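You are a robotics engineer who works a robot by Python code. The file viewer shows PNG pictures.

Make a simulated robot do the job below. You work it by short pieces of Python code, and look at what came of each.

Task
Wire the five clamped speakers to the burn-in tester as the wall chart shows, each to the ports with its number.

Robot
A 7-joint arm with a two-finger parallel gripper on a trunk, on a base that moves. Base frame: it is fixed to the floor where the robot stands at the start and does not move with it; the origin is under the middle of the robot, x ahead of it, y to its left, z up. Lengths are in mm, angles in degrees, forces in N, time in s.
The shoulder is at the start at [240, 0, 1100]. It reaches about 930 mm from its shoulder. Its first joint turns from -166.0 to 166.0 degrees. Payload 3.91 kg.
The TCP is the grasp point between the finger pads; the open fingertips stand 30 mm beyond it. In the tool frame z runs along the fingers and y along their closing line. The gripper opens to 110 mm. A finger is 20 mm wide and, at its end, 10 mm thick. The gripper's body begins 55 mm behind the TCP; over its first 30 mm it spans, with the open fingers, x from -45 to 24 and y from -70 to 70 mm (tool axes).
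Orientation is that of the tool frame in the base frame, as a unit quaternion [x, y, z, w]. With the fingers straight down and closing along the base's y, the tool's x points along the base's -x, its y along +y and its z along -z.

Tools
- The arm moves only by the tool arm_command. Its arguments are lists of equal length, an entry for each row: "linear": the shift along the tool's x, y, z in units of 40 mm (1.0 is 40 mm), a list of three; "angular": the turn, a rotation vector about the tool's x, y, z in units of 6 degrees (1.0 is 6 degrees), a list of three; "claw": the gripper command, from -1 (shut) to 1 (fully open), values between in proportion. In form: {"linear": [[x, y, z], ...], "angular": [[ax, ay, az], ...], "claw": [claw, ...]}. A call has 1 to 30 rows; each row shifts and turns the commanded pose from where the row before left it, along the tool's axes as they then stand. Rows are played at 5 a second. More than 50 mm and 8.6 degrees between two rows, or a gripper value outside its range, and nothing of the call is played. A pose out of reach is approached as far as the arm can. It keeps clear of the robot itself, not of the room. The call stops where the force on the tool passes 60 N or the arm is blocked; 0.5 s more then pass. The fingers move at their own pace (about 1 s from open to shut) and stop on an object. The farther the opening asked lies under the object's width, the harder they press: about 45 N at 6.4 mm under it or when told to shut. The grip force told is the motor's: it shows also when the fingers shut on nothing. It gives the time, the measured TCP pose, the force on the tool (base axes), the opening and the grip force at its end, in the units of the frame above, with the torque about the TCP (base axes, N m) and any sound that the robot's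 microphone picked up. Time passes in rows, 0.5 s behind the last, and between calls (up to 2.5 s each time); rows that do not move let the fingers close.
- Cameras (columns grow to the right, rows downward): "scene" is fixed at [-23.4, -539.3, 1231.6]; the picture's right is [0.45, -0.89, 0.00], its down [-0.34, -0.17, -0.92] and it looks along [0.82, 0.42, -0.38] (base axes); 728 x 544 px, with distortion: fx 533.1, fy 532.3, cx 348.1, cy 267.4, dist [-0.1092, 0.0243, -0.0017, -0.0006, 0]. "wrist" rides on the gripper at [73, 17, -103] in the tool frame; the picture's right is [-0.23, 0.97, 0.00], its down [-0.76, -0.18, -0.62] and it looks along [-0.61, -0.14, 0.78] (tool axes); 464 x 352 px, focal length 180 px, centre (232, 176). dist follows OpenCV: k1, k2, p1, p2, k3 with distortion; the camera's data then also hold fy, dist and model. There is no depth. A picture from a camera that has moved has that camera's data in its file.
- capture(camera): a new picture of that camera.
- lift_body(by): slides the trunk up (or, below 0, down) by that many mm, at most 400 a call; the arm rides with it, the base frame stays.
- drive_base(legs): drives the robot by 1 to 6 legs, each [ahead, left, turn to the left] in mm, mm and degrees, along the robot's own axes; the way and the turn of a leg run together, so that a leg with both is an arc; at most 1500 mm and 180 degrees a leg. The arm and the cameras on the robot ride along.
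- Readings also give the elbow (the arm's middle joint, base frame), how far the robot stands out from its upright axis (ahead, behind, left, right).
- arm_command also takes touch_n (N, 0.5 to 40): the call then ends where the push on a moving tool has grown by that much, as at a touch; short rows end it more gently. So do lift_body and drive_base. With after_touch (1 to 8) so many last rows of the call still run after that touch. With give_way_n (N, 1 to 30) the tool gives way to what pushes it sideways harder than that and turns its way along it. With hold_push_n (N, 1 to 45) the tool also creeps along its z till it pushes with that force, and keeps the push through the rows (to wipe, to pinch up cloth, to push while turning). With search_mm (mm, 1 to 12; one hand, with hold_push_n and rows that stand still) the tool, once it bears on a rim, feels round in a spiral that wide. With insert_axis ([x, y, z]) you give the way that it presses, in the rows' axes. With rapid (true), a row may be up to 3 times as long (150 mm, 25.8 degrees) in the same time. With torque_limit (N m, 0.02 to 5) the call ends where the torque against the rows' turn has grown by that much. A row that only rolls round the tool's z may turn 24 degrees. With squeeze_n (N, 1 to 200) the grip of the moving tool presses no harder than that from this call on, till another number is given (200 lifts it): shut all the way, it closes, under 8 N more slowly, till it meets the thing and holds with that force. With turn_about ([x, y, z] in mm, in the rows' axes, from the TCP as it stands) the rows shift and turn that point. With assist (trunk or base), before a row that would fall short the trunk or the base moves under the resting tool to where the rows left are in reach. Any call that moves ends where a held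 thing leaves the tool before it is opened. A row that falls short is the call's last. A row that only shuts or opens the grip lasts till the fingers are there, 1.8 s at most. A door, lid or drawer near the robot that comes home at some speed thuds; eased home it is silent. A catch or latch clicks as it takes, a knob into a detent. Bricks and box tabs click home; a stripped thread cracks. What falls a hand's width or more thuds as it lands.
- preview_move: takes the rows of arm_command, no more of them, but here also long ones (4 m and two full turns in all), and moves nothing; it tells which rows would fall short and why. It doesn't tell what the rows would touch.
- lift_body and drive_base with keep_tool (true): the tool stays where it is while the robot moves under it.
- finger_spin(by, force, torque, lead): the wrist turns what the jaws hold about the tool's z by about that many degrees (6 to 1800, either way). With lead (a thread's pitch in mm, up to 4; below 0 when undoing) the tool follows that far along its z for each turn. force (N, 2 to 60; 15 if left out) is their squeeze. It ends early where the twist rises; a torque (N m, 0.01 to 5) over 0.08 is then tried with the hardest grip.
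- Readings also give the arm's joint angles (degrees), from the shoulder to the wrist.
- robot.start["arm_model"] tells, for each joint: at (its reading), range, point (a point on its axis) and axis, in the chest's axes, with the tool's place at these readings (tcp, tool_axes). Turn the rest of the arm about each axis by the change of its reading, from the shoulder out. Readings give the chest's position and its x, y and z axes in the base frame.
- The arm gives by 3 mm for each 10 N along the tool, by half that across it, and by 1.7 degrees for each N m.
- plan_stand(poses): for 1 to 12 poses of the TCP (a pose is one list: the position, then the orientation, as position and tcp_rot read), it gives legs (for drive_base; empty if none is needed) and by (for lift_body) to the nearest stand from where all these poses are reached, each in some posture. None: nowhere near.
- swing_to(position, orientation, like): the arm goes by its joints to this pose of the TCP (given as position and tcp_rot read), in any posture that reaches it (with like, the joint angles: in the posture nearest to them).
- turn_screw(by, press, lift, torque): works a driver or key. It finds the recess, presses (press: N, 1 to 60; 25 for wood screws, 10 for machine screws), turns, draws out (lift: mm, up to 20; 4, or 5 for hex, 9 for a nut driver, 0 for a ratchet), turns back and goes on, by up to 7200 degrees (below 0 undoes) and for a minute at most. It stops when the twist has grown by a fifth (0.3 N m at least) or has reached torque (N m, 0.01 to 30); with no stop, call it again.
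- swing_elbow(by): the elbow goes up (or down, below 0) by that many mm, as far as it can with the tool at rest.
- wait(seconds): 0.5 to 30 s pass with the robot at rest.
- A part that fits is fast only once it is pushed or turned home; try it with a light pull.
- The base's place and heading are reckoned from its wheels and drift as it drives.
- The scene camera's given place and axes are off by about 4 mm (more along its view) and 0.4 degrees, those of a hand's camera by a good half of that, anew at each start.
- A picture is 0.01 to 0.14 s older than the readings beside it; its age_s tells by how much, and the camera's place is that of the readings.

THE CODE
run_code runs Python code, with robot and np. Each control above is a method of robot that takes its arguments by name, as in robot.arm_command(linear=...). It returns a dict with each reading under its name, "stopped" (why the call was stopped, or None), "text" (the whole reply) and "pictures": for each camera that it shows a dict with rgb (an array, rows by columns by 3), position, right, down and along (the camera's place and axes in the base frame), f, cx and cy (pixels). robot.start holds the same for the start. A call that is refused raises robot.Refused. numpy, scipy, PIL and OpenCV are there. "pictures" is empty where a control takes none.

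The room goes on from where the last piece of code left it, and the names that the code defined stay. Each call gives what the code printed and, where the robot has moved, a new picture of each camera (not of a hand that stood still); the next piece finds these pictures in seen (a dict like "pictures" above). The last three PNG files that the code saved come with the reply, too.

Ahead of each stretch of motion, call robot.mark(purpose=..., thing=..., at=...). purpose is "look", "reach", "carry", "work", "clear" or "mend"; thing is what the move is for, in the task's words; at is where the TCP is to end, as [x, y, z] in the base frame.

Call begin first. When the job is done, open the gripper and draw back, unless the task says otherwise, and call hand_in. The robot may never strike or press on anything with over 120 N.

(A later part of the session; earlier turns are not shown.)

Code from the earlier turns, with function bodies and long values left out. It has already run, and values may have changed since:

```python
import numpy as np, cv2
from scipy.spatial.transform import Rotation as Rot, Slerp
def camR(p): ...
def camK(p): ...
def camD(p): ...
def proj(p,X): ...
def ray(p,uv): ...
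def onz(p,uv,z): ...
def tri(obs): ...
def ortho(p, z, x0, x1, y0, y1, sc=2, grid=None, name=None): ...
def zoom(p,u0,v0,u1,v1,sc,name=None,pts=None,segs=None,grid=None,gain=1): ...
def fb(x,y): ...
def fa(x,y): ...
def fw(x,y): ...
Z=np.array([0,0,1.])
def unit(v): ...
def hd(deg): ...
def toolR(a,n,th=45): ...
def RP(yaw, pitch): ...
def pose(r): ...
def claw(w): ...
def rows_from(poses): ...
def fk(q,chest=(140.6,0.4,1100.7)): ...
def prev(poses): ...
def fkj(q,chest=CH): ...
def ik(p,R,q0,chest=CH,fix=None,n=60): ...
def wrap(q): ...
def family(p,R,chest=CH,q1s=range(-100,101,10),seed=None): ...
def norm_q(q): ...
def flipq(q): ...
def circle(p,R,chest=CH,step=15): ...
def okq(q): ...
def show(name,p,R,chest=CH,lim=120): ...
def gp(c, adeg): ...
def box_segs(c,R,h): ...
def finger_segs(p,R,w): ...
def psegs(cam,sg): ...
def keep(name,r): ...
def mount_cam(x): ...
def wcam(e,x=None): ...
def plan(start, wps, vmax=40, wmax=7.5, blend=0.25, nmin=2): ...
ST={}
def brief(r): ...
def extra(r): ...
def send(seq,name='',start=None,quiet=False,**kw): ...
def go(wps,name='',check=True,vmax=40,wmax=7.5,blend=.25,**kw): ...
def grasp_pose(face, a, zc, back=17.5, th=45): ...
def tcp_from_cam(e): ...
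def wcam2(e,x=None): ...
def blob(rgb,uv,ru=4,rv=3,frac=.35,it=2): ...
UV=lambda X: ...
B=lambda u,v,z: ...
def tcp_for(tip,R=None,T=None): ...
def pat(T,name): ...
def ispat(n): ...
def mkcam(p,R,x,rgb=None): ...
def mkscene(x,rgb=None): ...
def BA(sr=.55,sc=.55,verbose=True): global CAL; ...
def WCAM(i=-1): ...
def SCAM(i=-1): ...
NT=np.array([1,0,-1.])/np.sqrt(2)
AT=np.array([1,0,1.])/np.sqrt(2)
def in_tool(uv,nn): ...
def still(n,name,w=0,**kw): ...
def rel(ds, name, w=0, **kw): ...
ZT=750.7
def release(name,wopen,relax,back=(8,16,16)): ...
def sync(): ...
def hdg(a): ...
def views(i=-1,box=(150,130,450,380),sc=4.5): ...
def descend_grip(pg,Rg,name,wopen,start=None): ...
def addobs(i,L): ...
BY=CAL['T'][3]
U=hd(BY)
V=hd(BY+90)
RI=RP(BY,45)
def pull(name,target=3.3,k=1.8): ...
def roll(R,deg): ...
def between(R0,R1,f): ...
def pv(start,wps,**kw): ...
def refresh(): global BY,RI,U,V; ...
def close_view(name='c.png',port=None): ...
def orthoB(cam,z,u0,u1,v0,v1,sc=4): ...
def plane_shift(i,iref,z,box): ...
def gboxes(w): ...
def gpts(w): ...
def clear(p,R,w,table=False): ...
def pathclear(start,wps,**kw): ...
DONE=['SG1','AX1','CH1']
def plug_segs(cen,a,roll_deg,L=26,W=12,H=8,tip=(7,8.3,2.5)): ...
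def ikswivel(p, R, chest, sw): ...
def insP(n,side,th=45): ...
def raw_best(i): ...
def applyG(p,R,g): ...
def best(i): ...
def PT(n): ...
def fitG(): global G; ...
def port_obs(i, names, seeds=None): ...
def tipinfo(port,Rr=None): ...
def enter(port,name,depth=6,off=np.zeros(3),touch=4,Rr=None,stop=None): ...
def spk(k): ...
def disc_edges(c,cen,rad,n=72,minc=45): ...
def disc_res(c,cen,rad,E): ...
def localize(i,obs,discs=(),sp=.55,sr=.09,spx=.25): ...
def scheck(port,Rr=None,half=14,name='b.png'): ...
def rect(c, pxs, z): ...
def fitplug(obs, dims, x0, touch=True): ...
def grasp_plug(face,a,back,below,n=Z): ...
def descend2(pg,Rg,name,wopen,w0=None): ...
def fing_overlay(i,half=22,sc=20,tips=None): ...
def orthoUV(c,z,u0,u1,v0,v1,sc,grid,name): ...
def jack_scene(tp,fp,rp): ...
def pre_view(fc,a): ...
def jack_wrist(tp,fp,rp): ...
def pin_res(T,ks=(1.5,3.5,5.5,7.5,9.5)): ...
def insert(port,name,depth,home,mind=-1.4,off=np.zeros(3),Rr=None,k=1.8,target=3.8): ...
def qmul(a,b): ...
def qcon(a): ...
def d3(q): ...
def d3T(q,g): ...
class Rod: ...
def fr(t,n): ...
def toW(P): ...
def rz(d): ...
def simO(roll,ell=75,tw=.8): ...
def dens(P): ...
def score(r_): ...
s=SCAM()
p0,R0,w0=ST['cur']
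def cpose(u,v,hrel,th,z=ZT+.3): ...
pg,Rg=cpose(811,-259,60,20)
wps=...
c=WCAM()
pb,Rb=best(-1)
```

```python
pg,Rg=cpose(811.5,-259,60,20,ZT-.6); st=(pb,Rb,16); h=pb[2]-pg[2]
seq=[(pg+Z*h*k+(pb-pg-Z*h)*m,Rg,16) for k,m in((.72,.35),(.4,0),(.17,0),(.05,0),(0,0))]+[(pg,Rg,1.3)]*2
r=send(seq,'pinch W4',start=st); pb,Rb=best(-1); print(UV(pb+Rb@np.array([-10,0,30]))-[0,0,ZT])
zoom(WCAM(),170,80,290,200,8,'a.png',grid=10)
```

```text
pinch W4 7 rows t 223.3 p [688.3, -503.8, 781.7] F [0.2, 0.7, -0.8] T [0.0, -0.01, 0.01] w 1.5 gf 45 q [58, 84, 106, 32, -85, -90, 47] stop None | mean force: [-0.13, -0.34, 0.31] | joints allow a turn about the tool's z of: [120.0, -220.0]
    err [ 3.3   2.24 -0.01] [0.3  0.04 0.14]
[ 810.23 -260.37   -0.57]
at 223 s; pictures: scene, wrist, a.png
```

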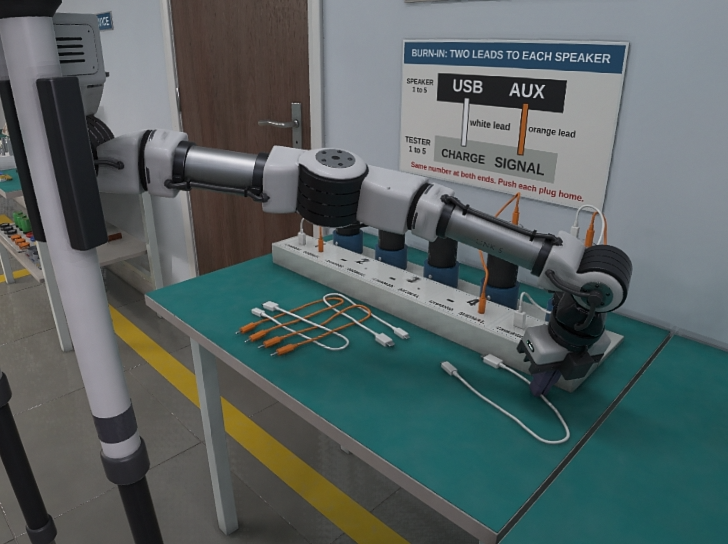

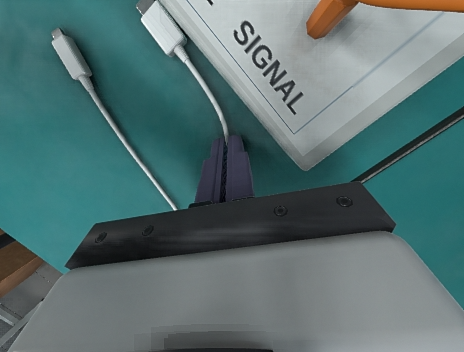

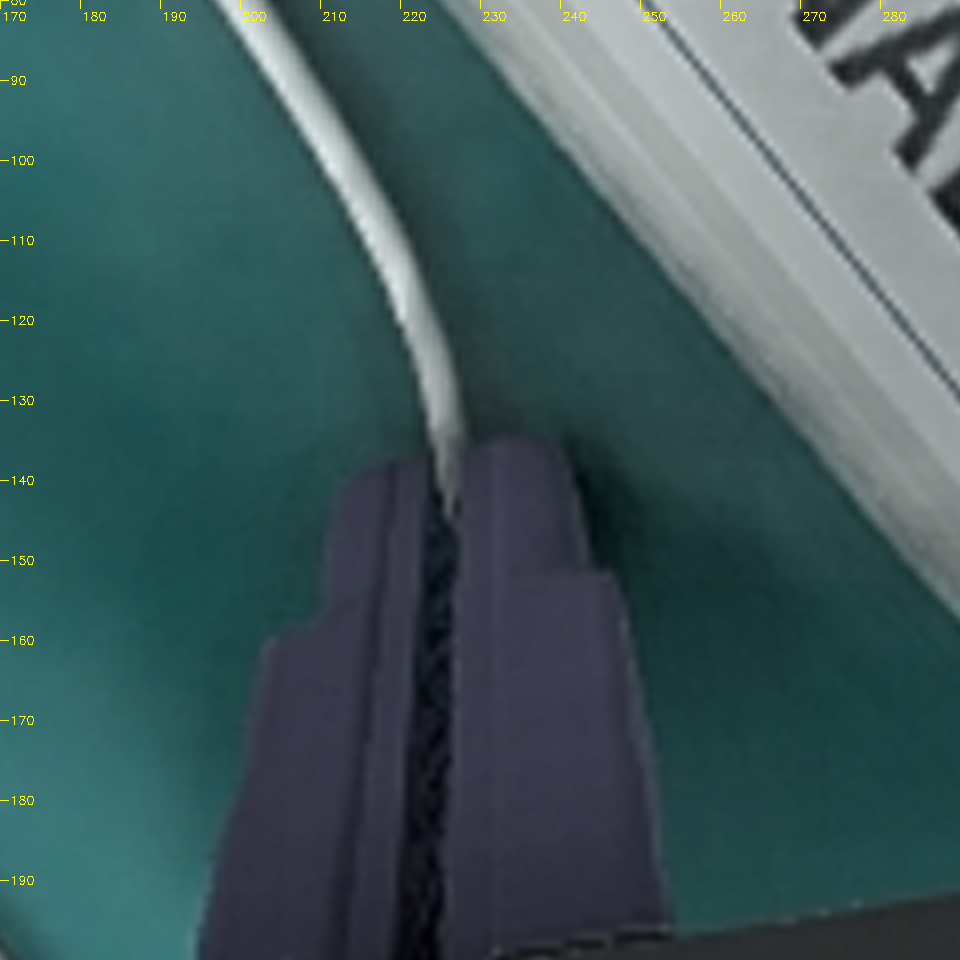

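```python
sync(); ST['cur']=(*ST['cur'][:2],1.3)
pa,Ra=cpose(798,-264,57,20,ZT+2.5); pe,Re=cpose(752,-272,44,23,ZT+2.5)
robot.mark(purpose='mend',thing='white lead, drawn away from the tester',at=pe.round(1).tolist())
r=go([(pa,Ra,1.3),(pe,Re,1.3)],'draw W4',vmax=14,wmax=5)
zoom(SCAM(),430,330,600,460,7,'b.png',grid=10); orthoUV(WCAM(),ZT+6,690,870,-330,-80,5,10,'a.png')
```

```text
draw W4 7 rows t 225.2 p [627.9, -497.9, 783.4] F [0.4, -0.2, -0.6] T [-0.01, 0.0, 0.0] w 1.4 gf 45 q [55, 87, 109, 54, -82, -89, 44] stop None | joints allow a turn about the tool's z of: [120.0, -220.0]
    err [ 5.05  1.88 -1.32] [-0.38 -0.03  0.32]
at 225 s; pictures: scene, wrist, b.png, a.png
```

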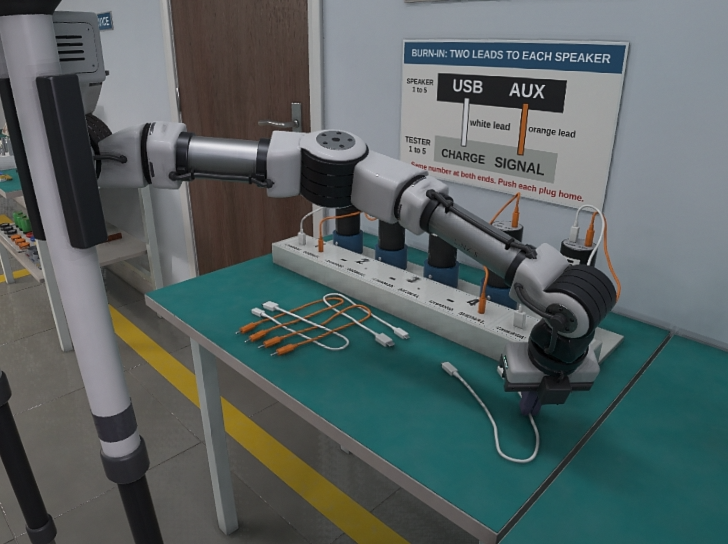

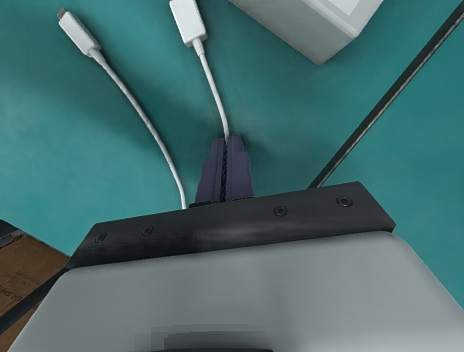

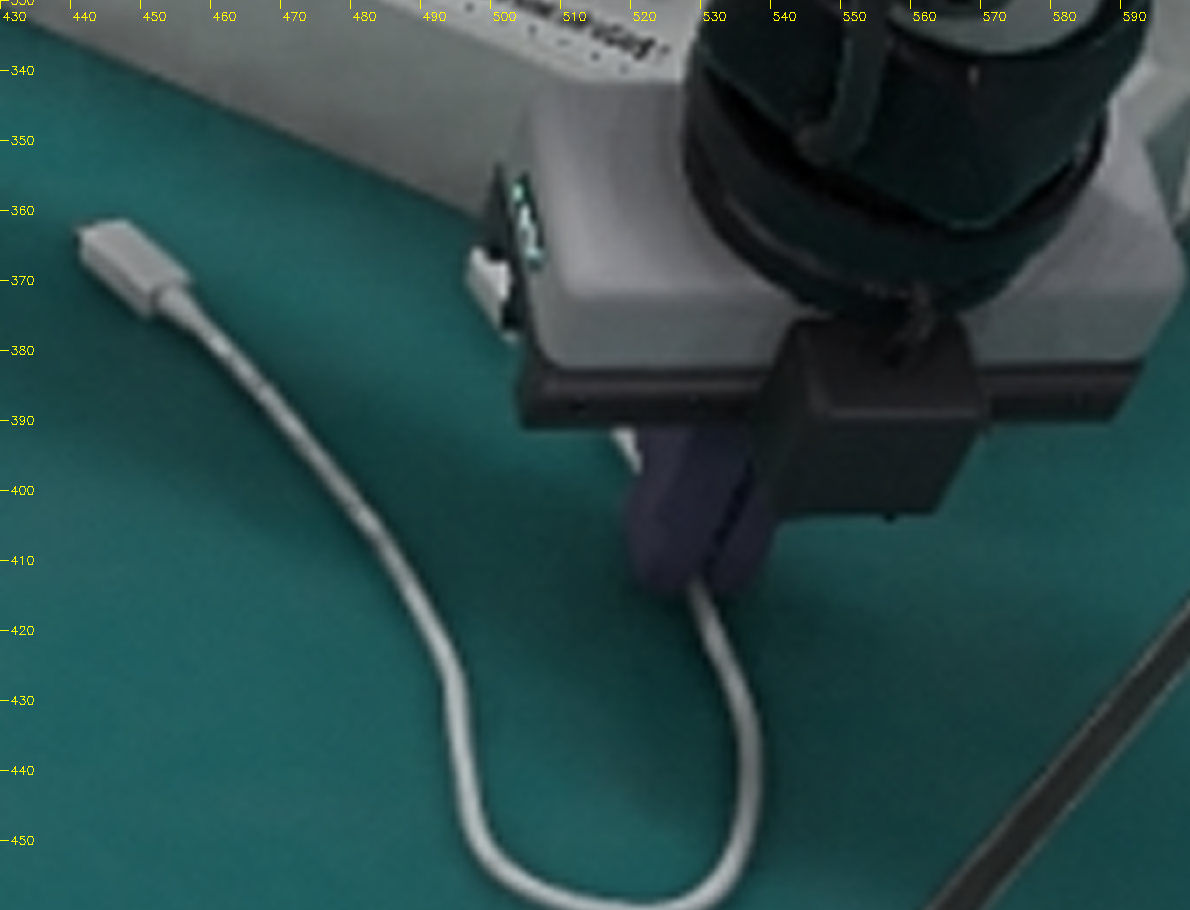

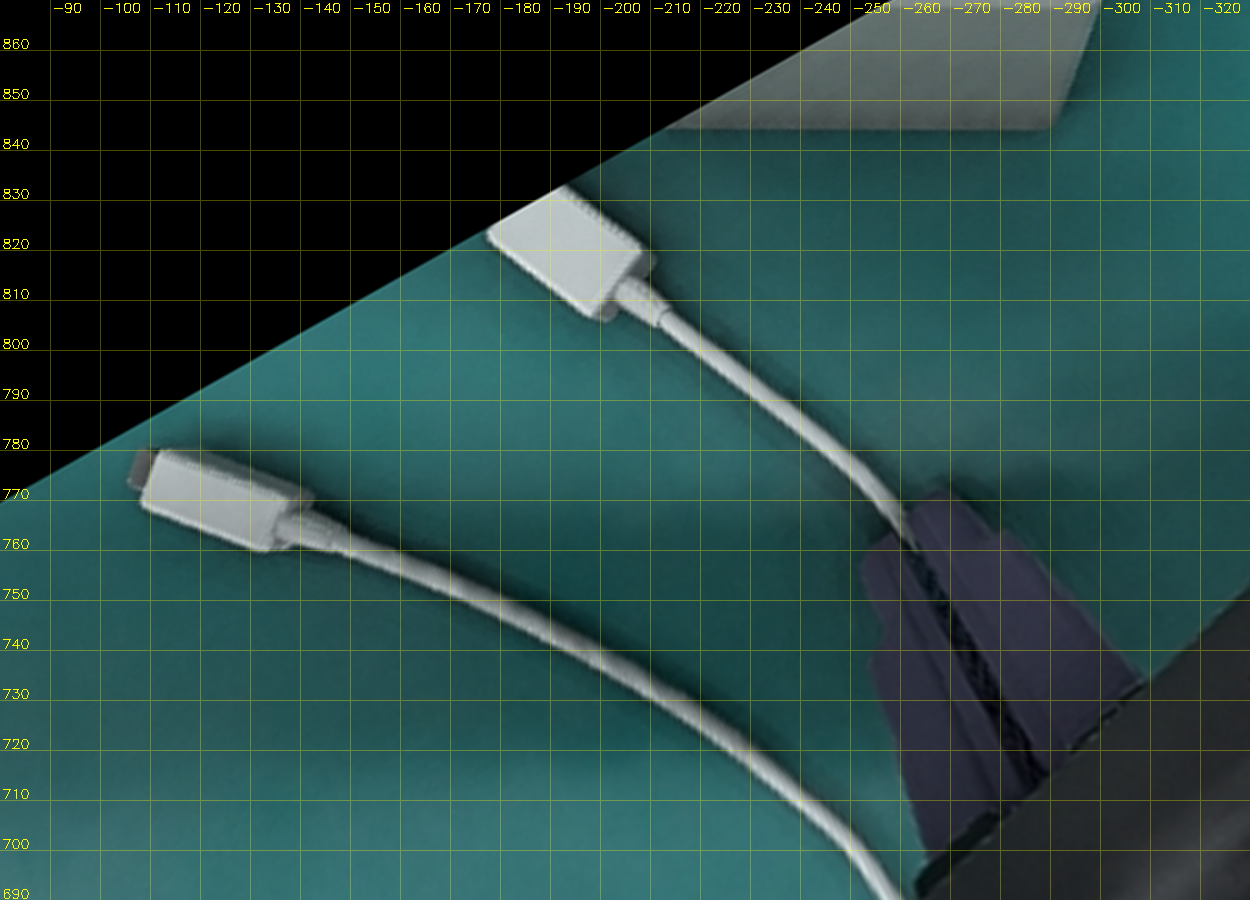

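```python
sync(); ST['cur']=(*ST['cur'][:2],1.3); p0,R0,_=ST['cur']
pe,Re=cpose(726,-270,40,25,ZT+2)
robot.mark(purpose='mend',thing='white lead, drawn away from the tester',at=pe.round(1).tolist())
seq=plan(ST['cur'],[(pe,Re,1.3)],14,5)+[(pe,Re,18)]
r=send(seq,'draw W4 more')
orthoUV(WCAM(),ZT+8.5,690,870,-330,-80,5,10,'a.png'); zoom(WCAM(),160,0,240,70,12,'b.png',grid=5)
```

```text
draw W4 more 6 rows t 226.7 p [602.1, -485.5, 784.5] F [-0.1, 0.4, 0.2] T [0.01, -0.02, 0.02] w 17.7 gf 0 q [55, 89, 111, 60, -82, -89, 42] stop None | joints allow a turn about the tool's z of: [130.0, -210.0]
    err [4.33 4.29 0.38] [ 0.24 -0.    0.01]
at 227 s; pictures: scene, wrist, a.png, b.png
```

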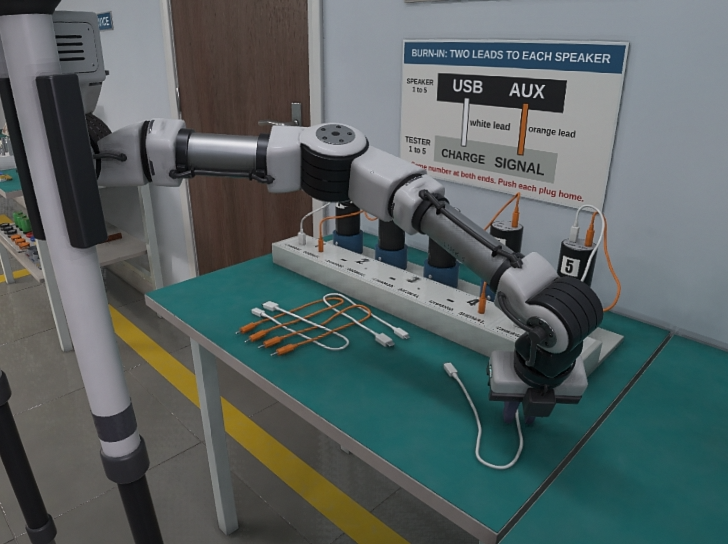

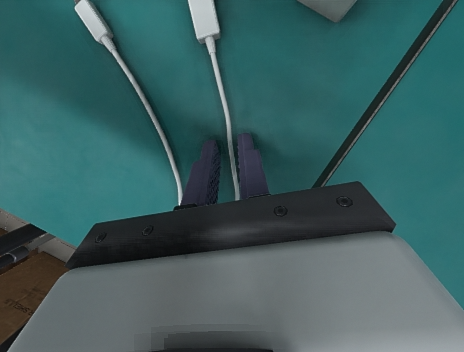

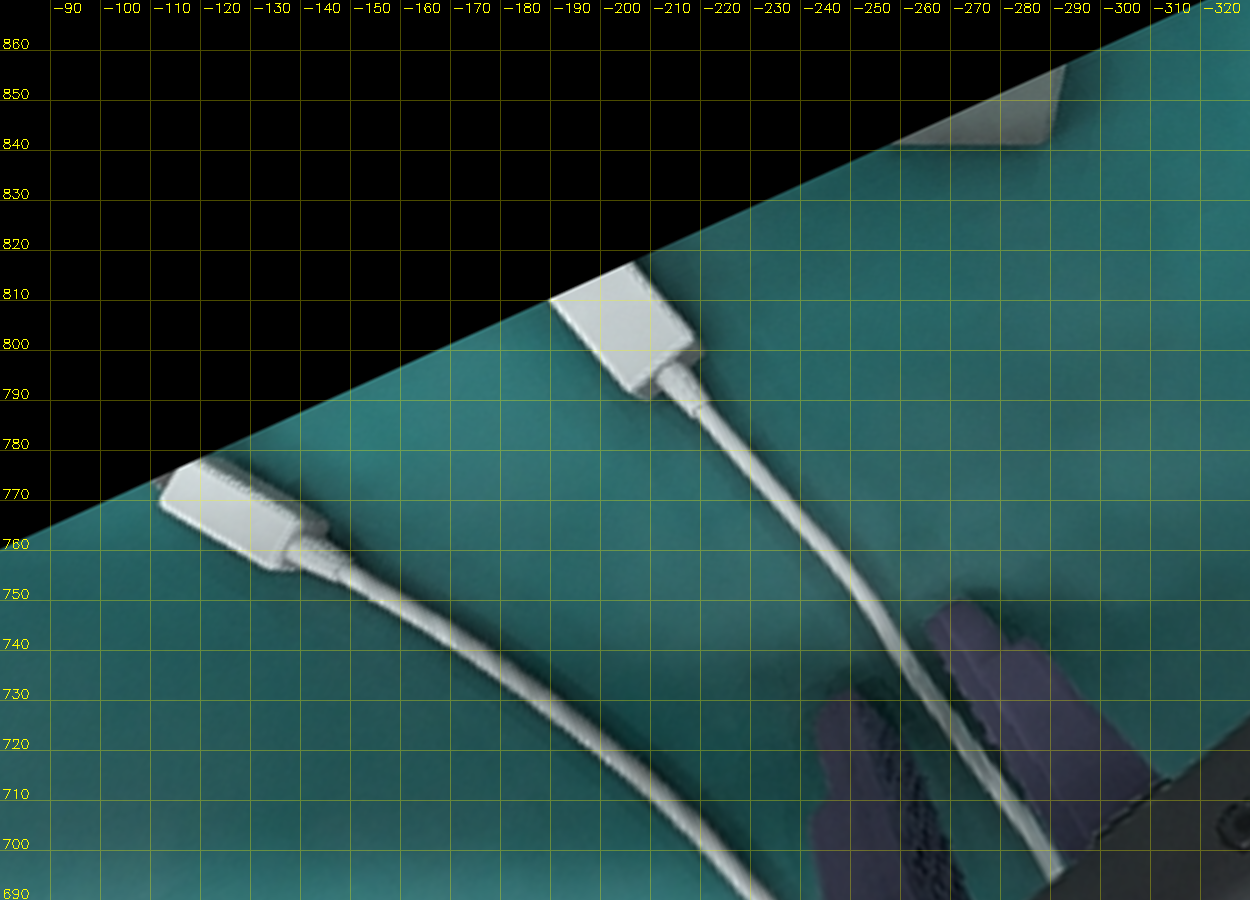

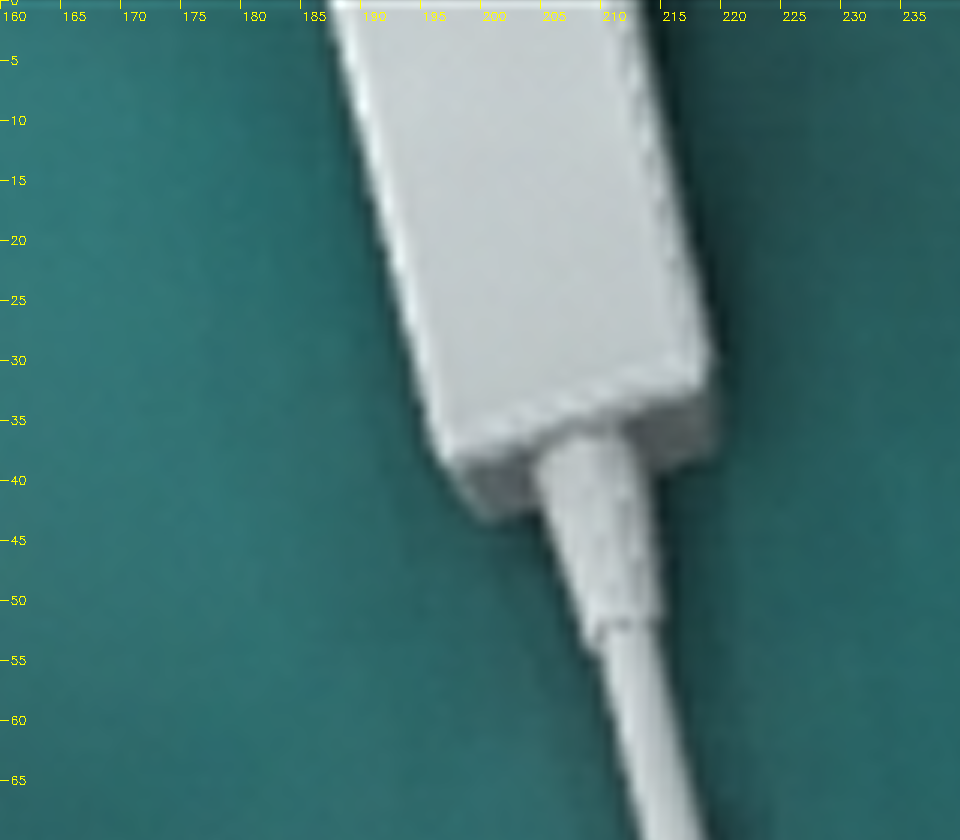

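```python
a=hd(BY+41); fc=B(797,-212.3,ZT+8.5)+a*26
pg,Rg=grasp_pose(fc,a,ZT-.3,17.5); sync(); p0,R0,_=ST['cur']
wps=[(p0+Z*17+a*10,between(R0,Rg,.25),22),(pg+Z*19-a*2,Rg,27)]
print(pathclear(ST['cur'],wps),clear(pg,Rg,27))
robot.mark(purpose='reach',thing='white lead for speaker 4, big USB plug',at=pg.round(1).tolist())
r=go(wps,'to W4a',vmax=25,wmax=6)
c=WCAM(); zoom(c,195,110,265,180,13,'a.png',grid=5,pts=proj(c,np.array([fc,fc-a*26])))
```

```text
(5, 4, (18.0, 'tester', np.str_('tipR'))) (16.5, 'tester', np.str_('tipR'))
to W4a 7 rows t 228.6 p [683.3, -455.0, 799.5] F [-0.9, 0.5, 0.3] T [0.02, 0.02, 0.0] w 26.4 gf 0 q [55, 91, 121, 59, -76, -97, 43] stop None | joints allow a turn about the tool's z of: [130.0, -220.0]
    err [3.48 4.48 1.82] [ 0.23 -0.08  0.39]
at 229 s; pictures: scene, wrist, a.png
```

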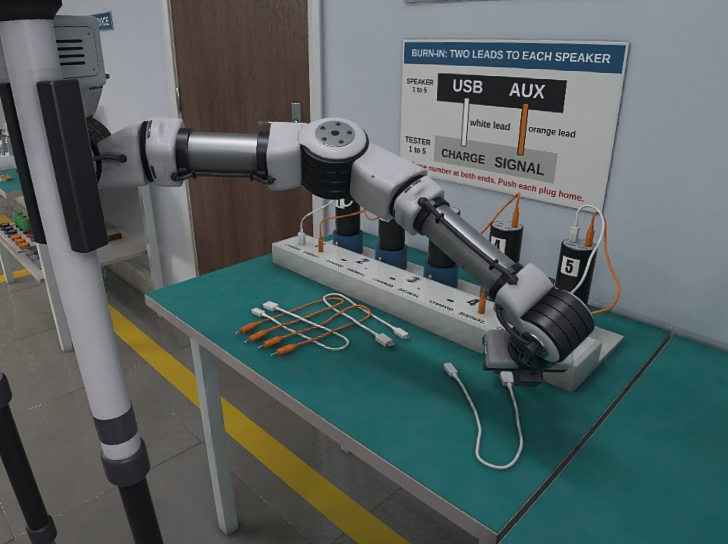

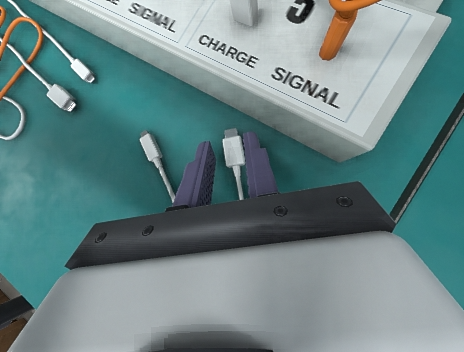

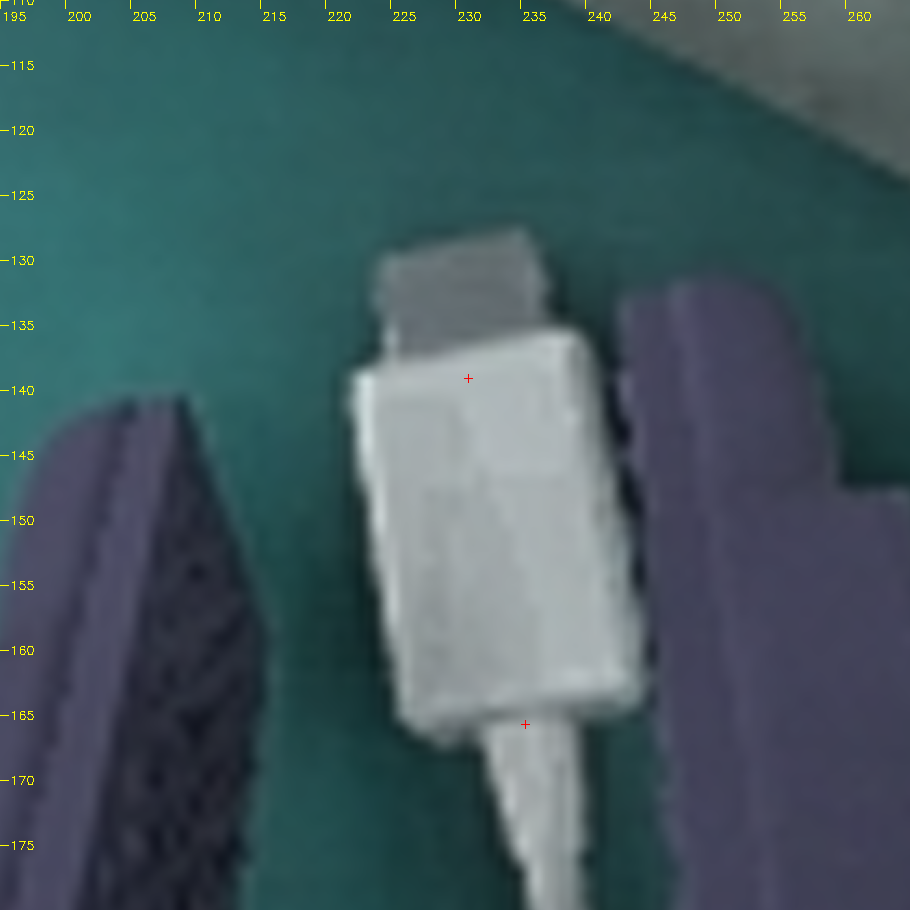

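```python
c=WCAM(); fc,a=rect(c,[(221.9,138.7),(239.6,135.2),(244.2,162.4),(225.8,165.4)],ZT+8.5)
pg,Rg=grasp_pose(fc,a,ZT-.4,17.5); print(pg-best(-1)[0])
assert np.linalg.norm((pg-best(-1)[0])[:2])<6
r=descend_grip(pg,Rg,'grip W4a',27)
close_view('a.png')
```

```text
rect face [ 712.93 -445.97  759.2 ] hdg 21.9 len 26.4 wid 17.3 17.5
[  3.87   0.64 -20.09]
grip W4a 6 rows t 230.5 p [686.5, -457.2, 777.5] F [-1.1, 0.1, 1.4] T [0.02, -0.03, -0.01] w 16.8 gf 45 q [55, 89, 121, 58, -74, -96, 43] stop None | mean force: [0.45, -0.57, 0.53] | joints allow a turn about the tool's z of: [130.0, -220.0]
    err [ 3.11  0.63 -1.08] [-0.15 -0.21  0.26]
corner z -0.7560059671009185
at 231 s; pictures: scene, wrist, a.png
```

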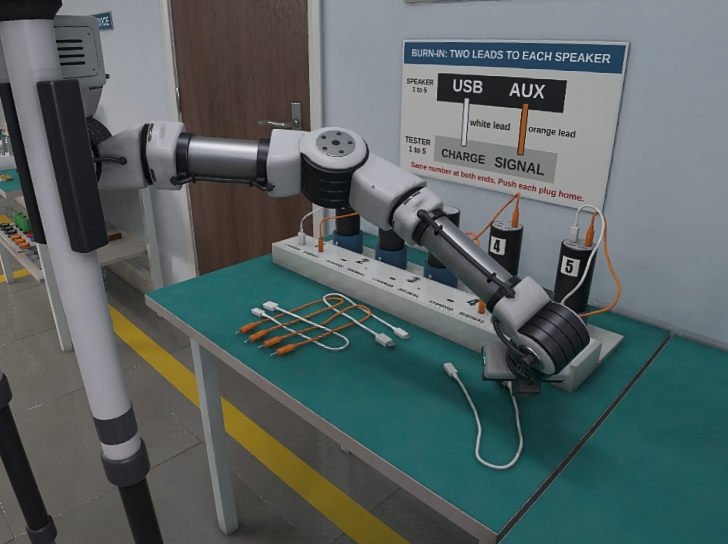

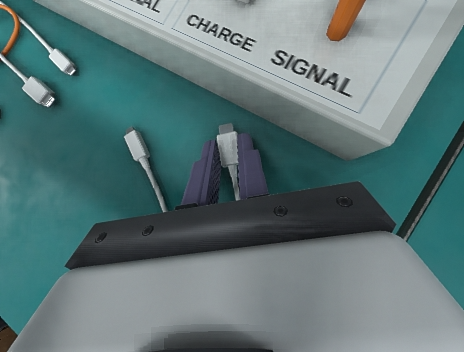

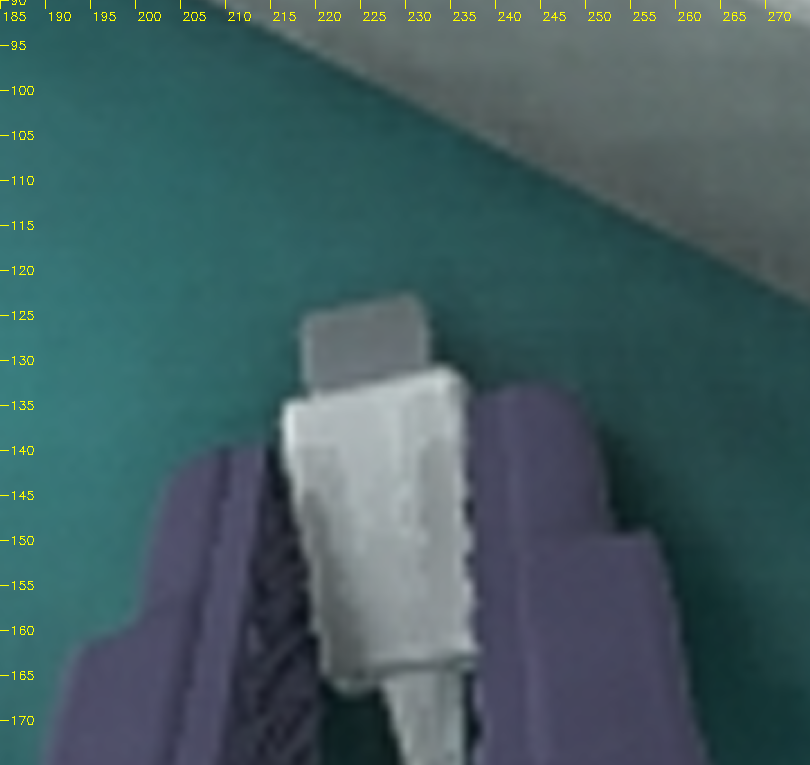

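```python
TIP=in_tool((224.95,123.6),-21.9)-2.25*NT; print(TIP)
sync(); p0,R0,w0=ST['cur']; port=PT('CH4'); pe=tcp_for(port+Z*12)
wps=[(p0+Z*45-U*5,between(R0,RI,.1),0),(B(795,-110,880),between(R0,RI,.6),0),(pe+Z*22-U*25,between(R0,RI,.97),0),(pe,RI,0)]
print(np.degrees(Rot.from_matrix(RI@R0.T).magnitude()),pathclear(ST['cur'],wps),min(clear(p,R,17,table=True) for p,R,w in plan(ST['cur'],wps)[2:]))
robot.mark(purpose='carry',thing='big USB plug to CHARGE 4',at=tcp_for(port-Z*9).round(1).tolist())
r=go(wps,'to CH4',wmax=8.2); tipinfo(port)
c=WCAM(); pb,Rb=best(-1); zoom(c,130,40,420,180,4,'a.png',grid=10,pts=proj(c,np.array([PT(n) for n in('CH4','SG3','CH3')]+[pb+Rb@TIP])))
zoom(SCAM(),360,220,580,480,4,'c.png',grid=20); scheck(port)
```

```text
[12.76  0.33 46.92]
151.37229767147545 (23, 0, (21.9, 'tester', np.str_('tipR'))) (25.8, 'tester', np.str_('tipL'))
to CH4 22 rows t 235.4 p [821.0, -303.2, 853.3] F [-0.1, 0.2, -1.0] T [0.0, 0.01, 0.0] w 16.8 gf 45 q [3, 90, 106, 112, -39, -84, -105] stop None | joints allow a turn about the tool's z of: [300.0, -130.0]
    err [ 5.19  4.11 -0.59] [-0.02 -0.02  0.38]
   tip-port [ 1.75  1.17 11.76] rot [-0.06  0.01  0.05]
   scene tip [450.59 293.98] port [450.07 300.26] per U,V,Z [[0.32, -0.17], [-0.45, -0.17], [0.04, -0.49]]
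at 235 s; pictures: scene, wrist, a.png, c.png, b.png
```

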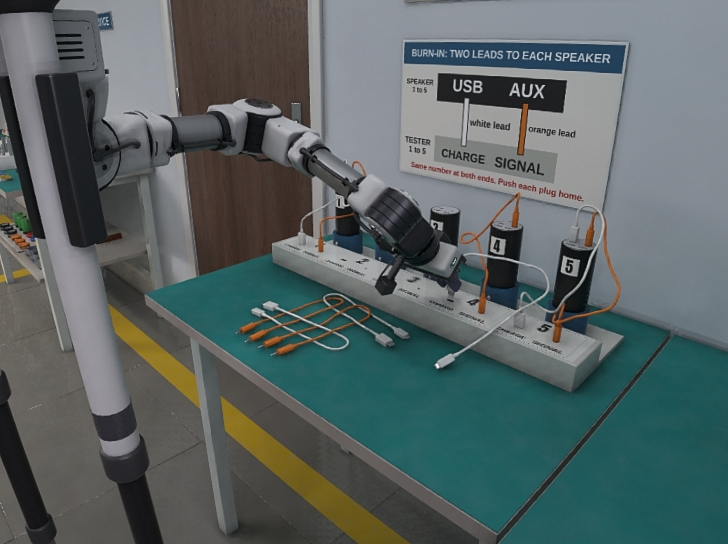

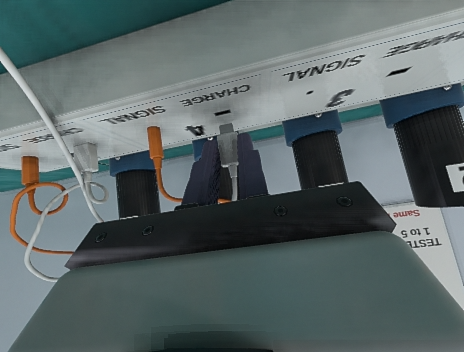

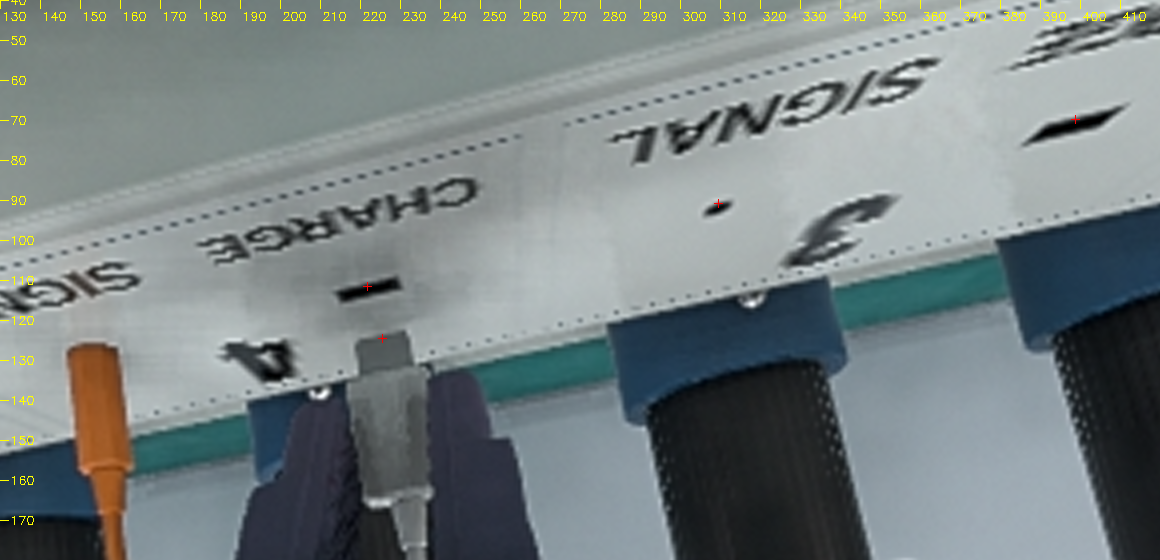

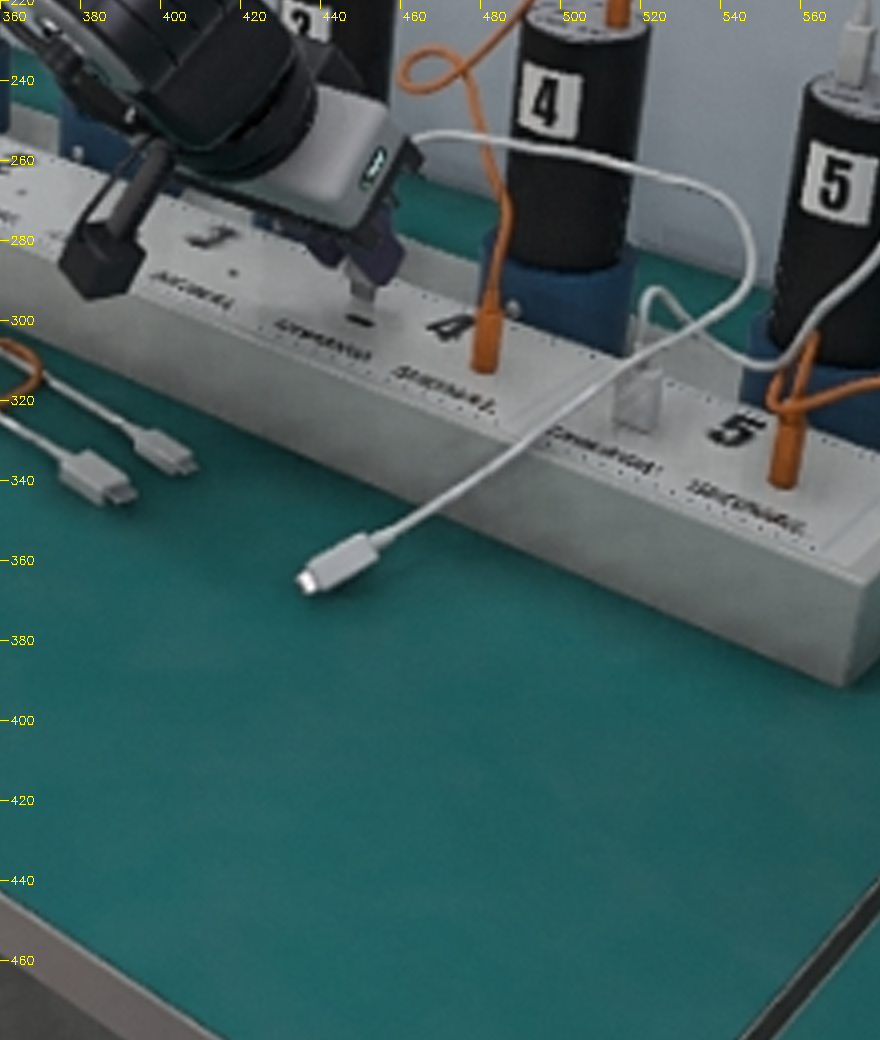

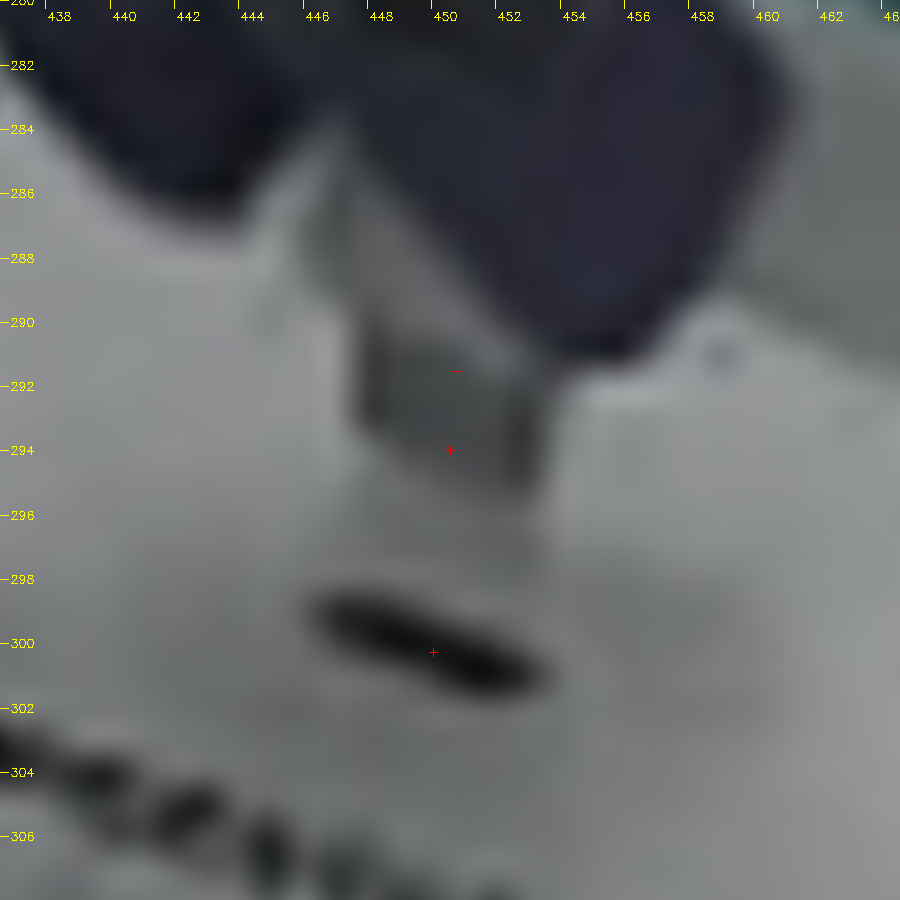

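```python
obs=port_obs(-1,['CH4','SG3','CH3']); localize(-1,obs); d=tipinfo(port)
pb,Rb=best(-1); print(proj(SCAM(),pb+Rb@(TIP-AT*3)))
assert abs(d[0])<3 and abs(d[1])<3
TIP=in_tool((224.95,123.6),-22.1)-2.25*NT
robot.mark(purpose='work',thing='big USB plug into CHARGE 4',at=tcp_for(port-Z*9).round(1).tolist())
insert(port,'CH4',6.5,-9,k=1.9,target=4)
```

```text
loc [-0.7  -0.02 -0.6 ] [-0.03  0.03  0.03] CH4(-0.1,0.0) SG3(0.1,-0.0) CH3(-0.0,-0.1) {} cost 1.6
   tip-port [ 1.03  1.14 11.15] rot [-0.09  0.04  0.07]
[450.47 292.93]
enter CH4 10 rows t 238.0 p [820.2, -303.0, 839.0] F [0.1, 0.1, -1.4] T [0.01, 0.04, -0.02] w 16.8 gf 45 q [3, 90, 107, 112, -39, -84, -106] stop stopped in row 10: the force on the tool changed by as much as was asked; the commanded pose now lies on the row's line, as far along as the tool got | joints allow a turn about the tool's z of: [310.0, -130.0] | stopped in row 10: the force on the tool changed by as much as was asked; the commanded pose now lies on the row's line, as far along as the tool got
    err [4.57 4.22 3.02] [0.   0.19 0.11]
   tip-port [ 0.74  0.67 -2.72] rot [ 0.    0.19 -0.1 ]
push CH4 t 239.6 p [818.3, -302.5, 833.1] F [-2.8, 1.9, 18.0] T [-0.13, -0.25, -0.02] w 16.8 gf 45 q [3, 90, 108, 112, -37, -84, -107] stop None | mean force: [-2.24, 1.09, 11.19] | joints allow a turn about the tool's z of: [310.0, -130.0] | heard: snap
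   tip-port [-0.24  0.5  -8.08] rot [-0.61 -0.82  0.  ]
pull CH4 t 240.7 p [818.7, -304.2, 832.8] F [-1.1, 0.6, -5.7] T [0.05, 0.11, -0.03] w 16.8 gf 45 q [3, 90, 107, 112, -39, -84, -106] stop None | mean force: [-0.39, 0.59, -5.5] | joints allow a turn about the tool's z of: [300.0, -130.0]
   tip-port [-0.41 -0.36 -8.72] rot [ 0.17  0.36 -0.1 ]
at 241 s; pictures: scene, wrist, a.png
```

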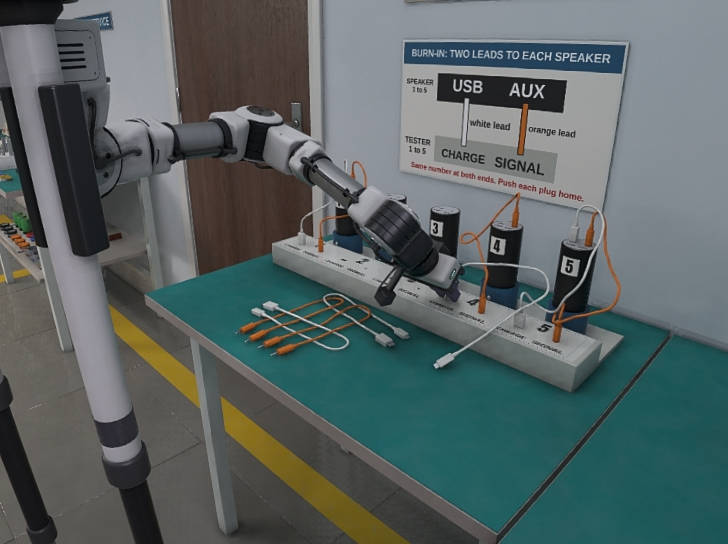

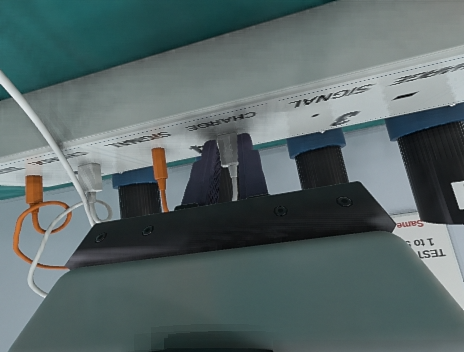

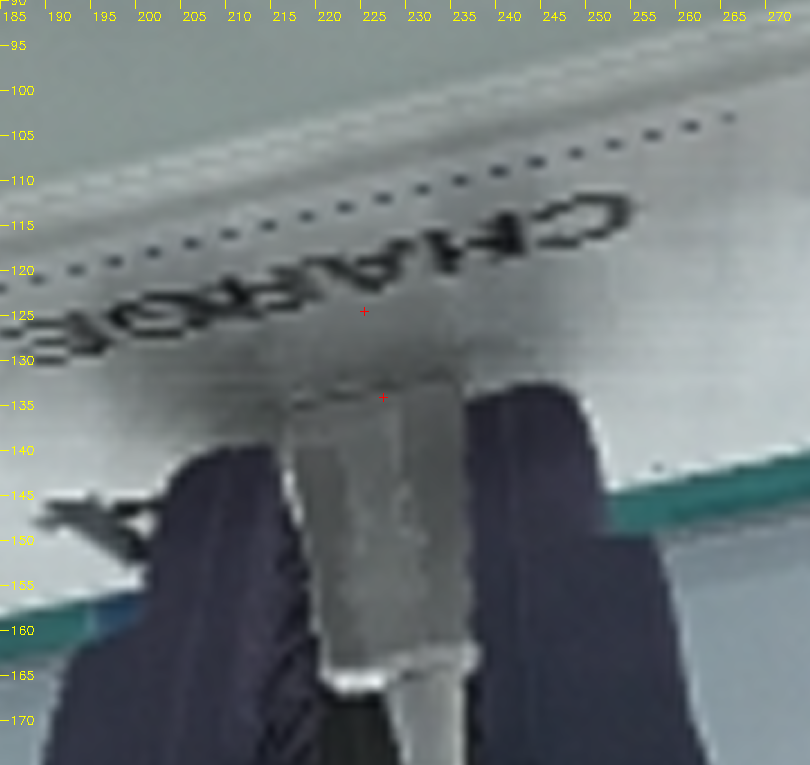

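```python
r=release('big USB plug in CHARGE 4',24,2.8,back=(8,18,22)); DONE.append('CH4')
zoom(SCAM(),422,338,477,383,20,'c.png',grid=5); zoom(WCAM(),0,0,300,220,4,'a.png',grid=20); zoom(SCAM(),400,220,620,400,5.5,'b.png',grid=20)
```

```text
release t 242.6 p [788.3, -291.8, 868.2] F [-1.1, -1.0, -0.3] T [-0.03, 0.03, 0.01] w 23.5 gf 0 q [3, 92, 104, 118, -42, -89, -108] stop None | joints allow a turn about the tool's z of: [300.0, -130.0]
at 243 s; pictures: scene, wrist, c.png, a.png, b.png
```

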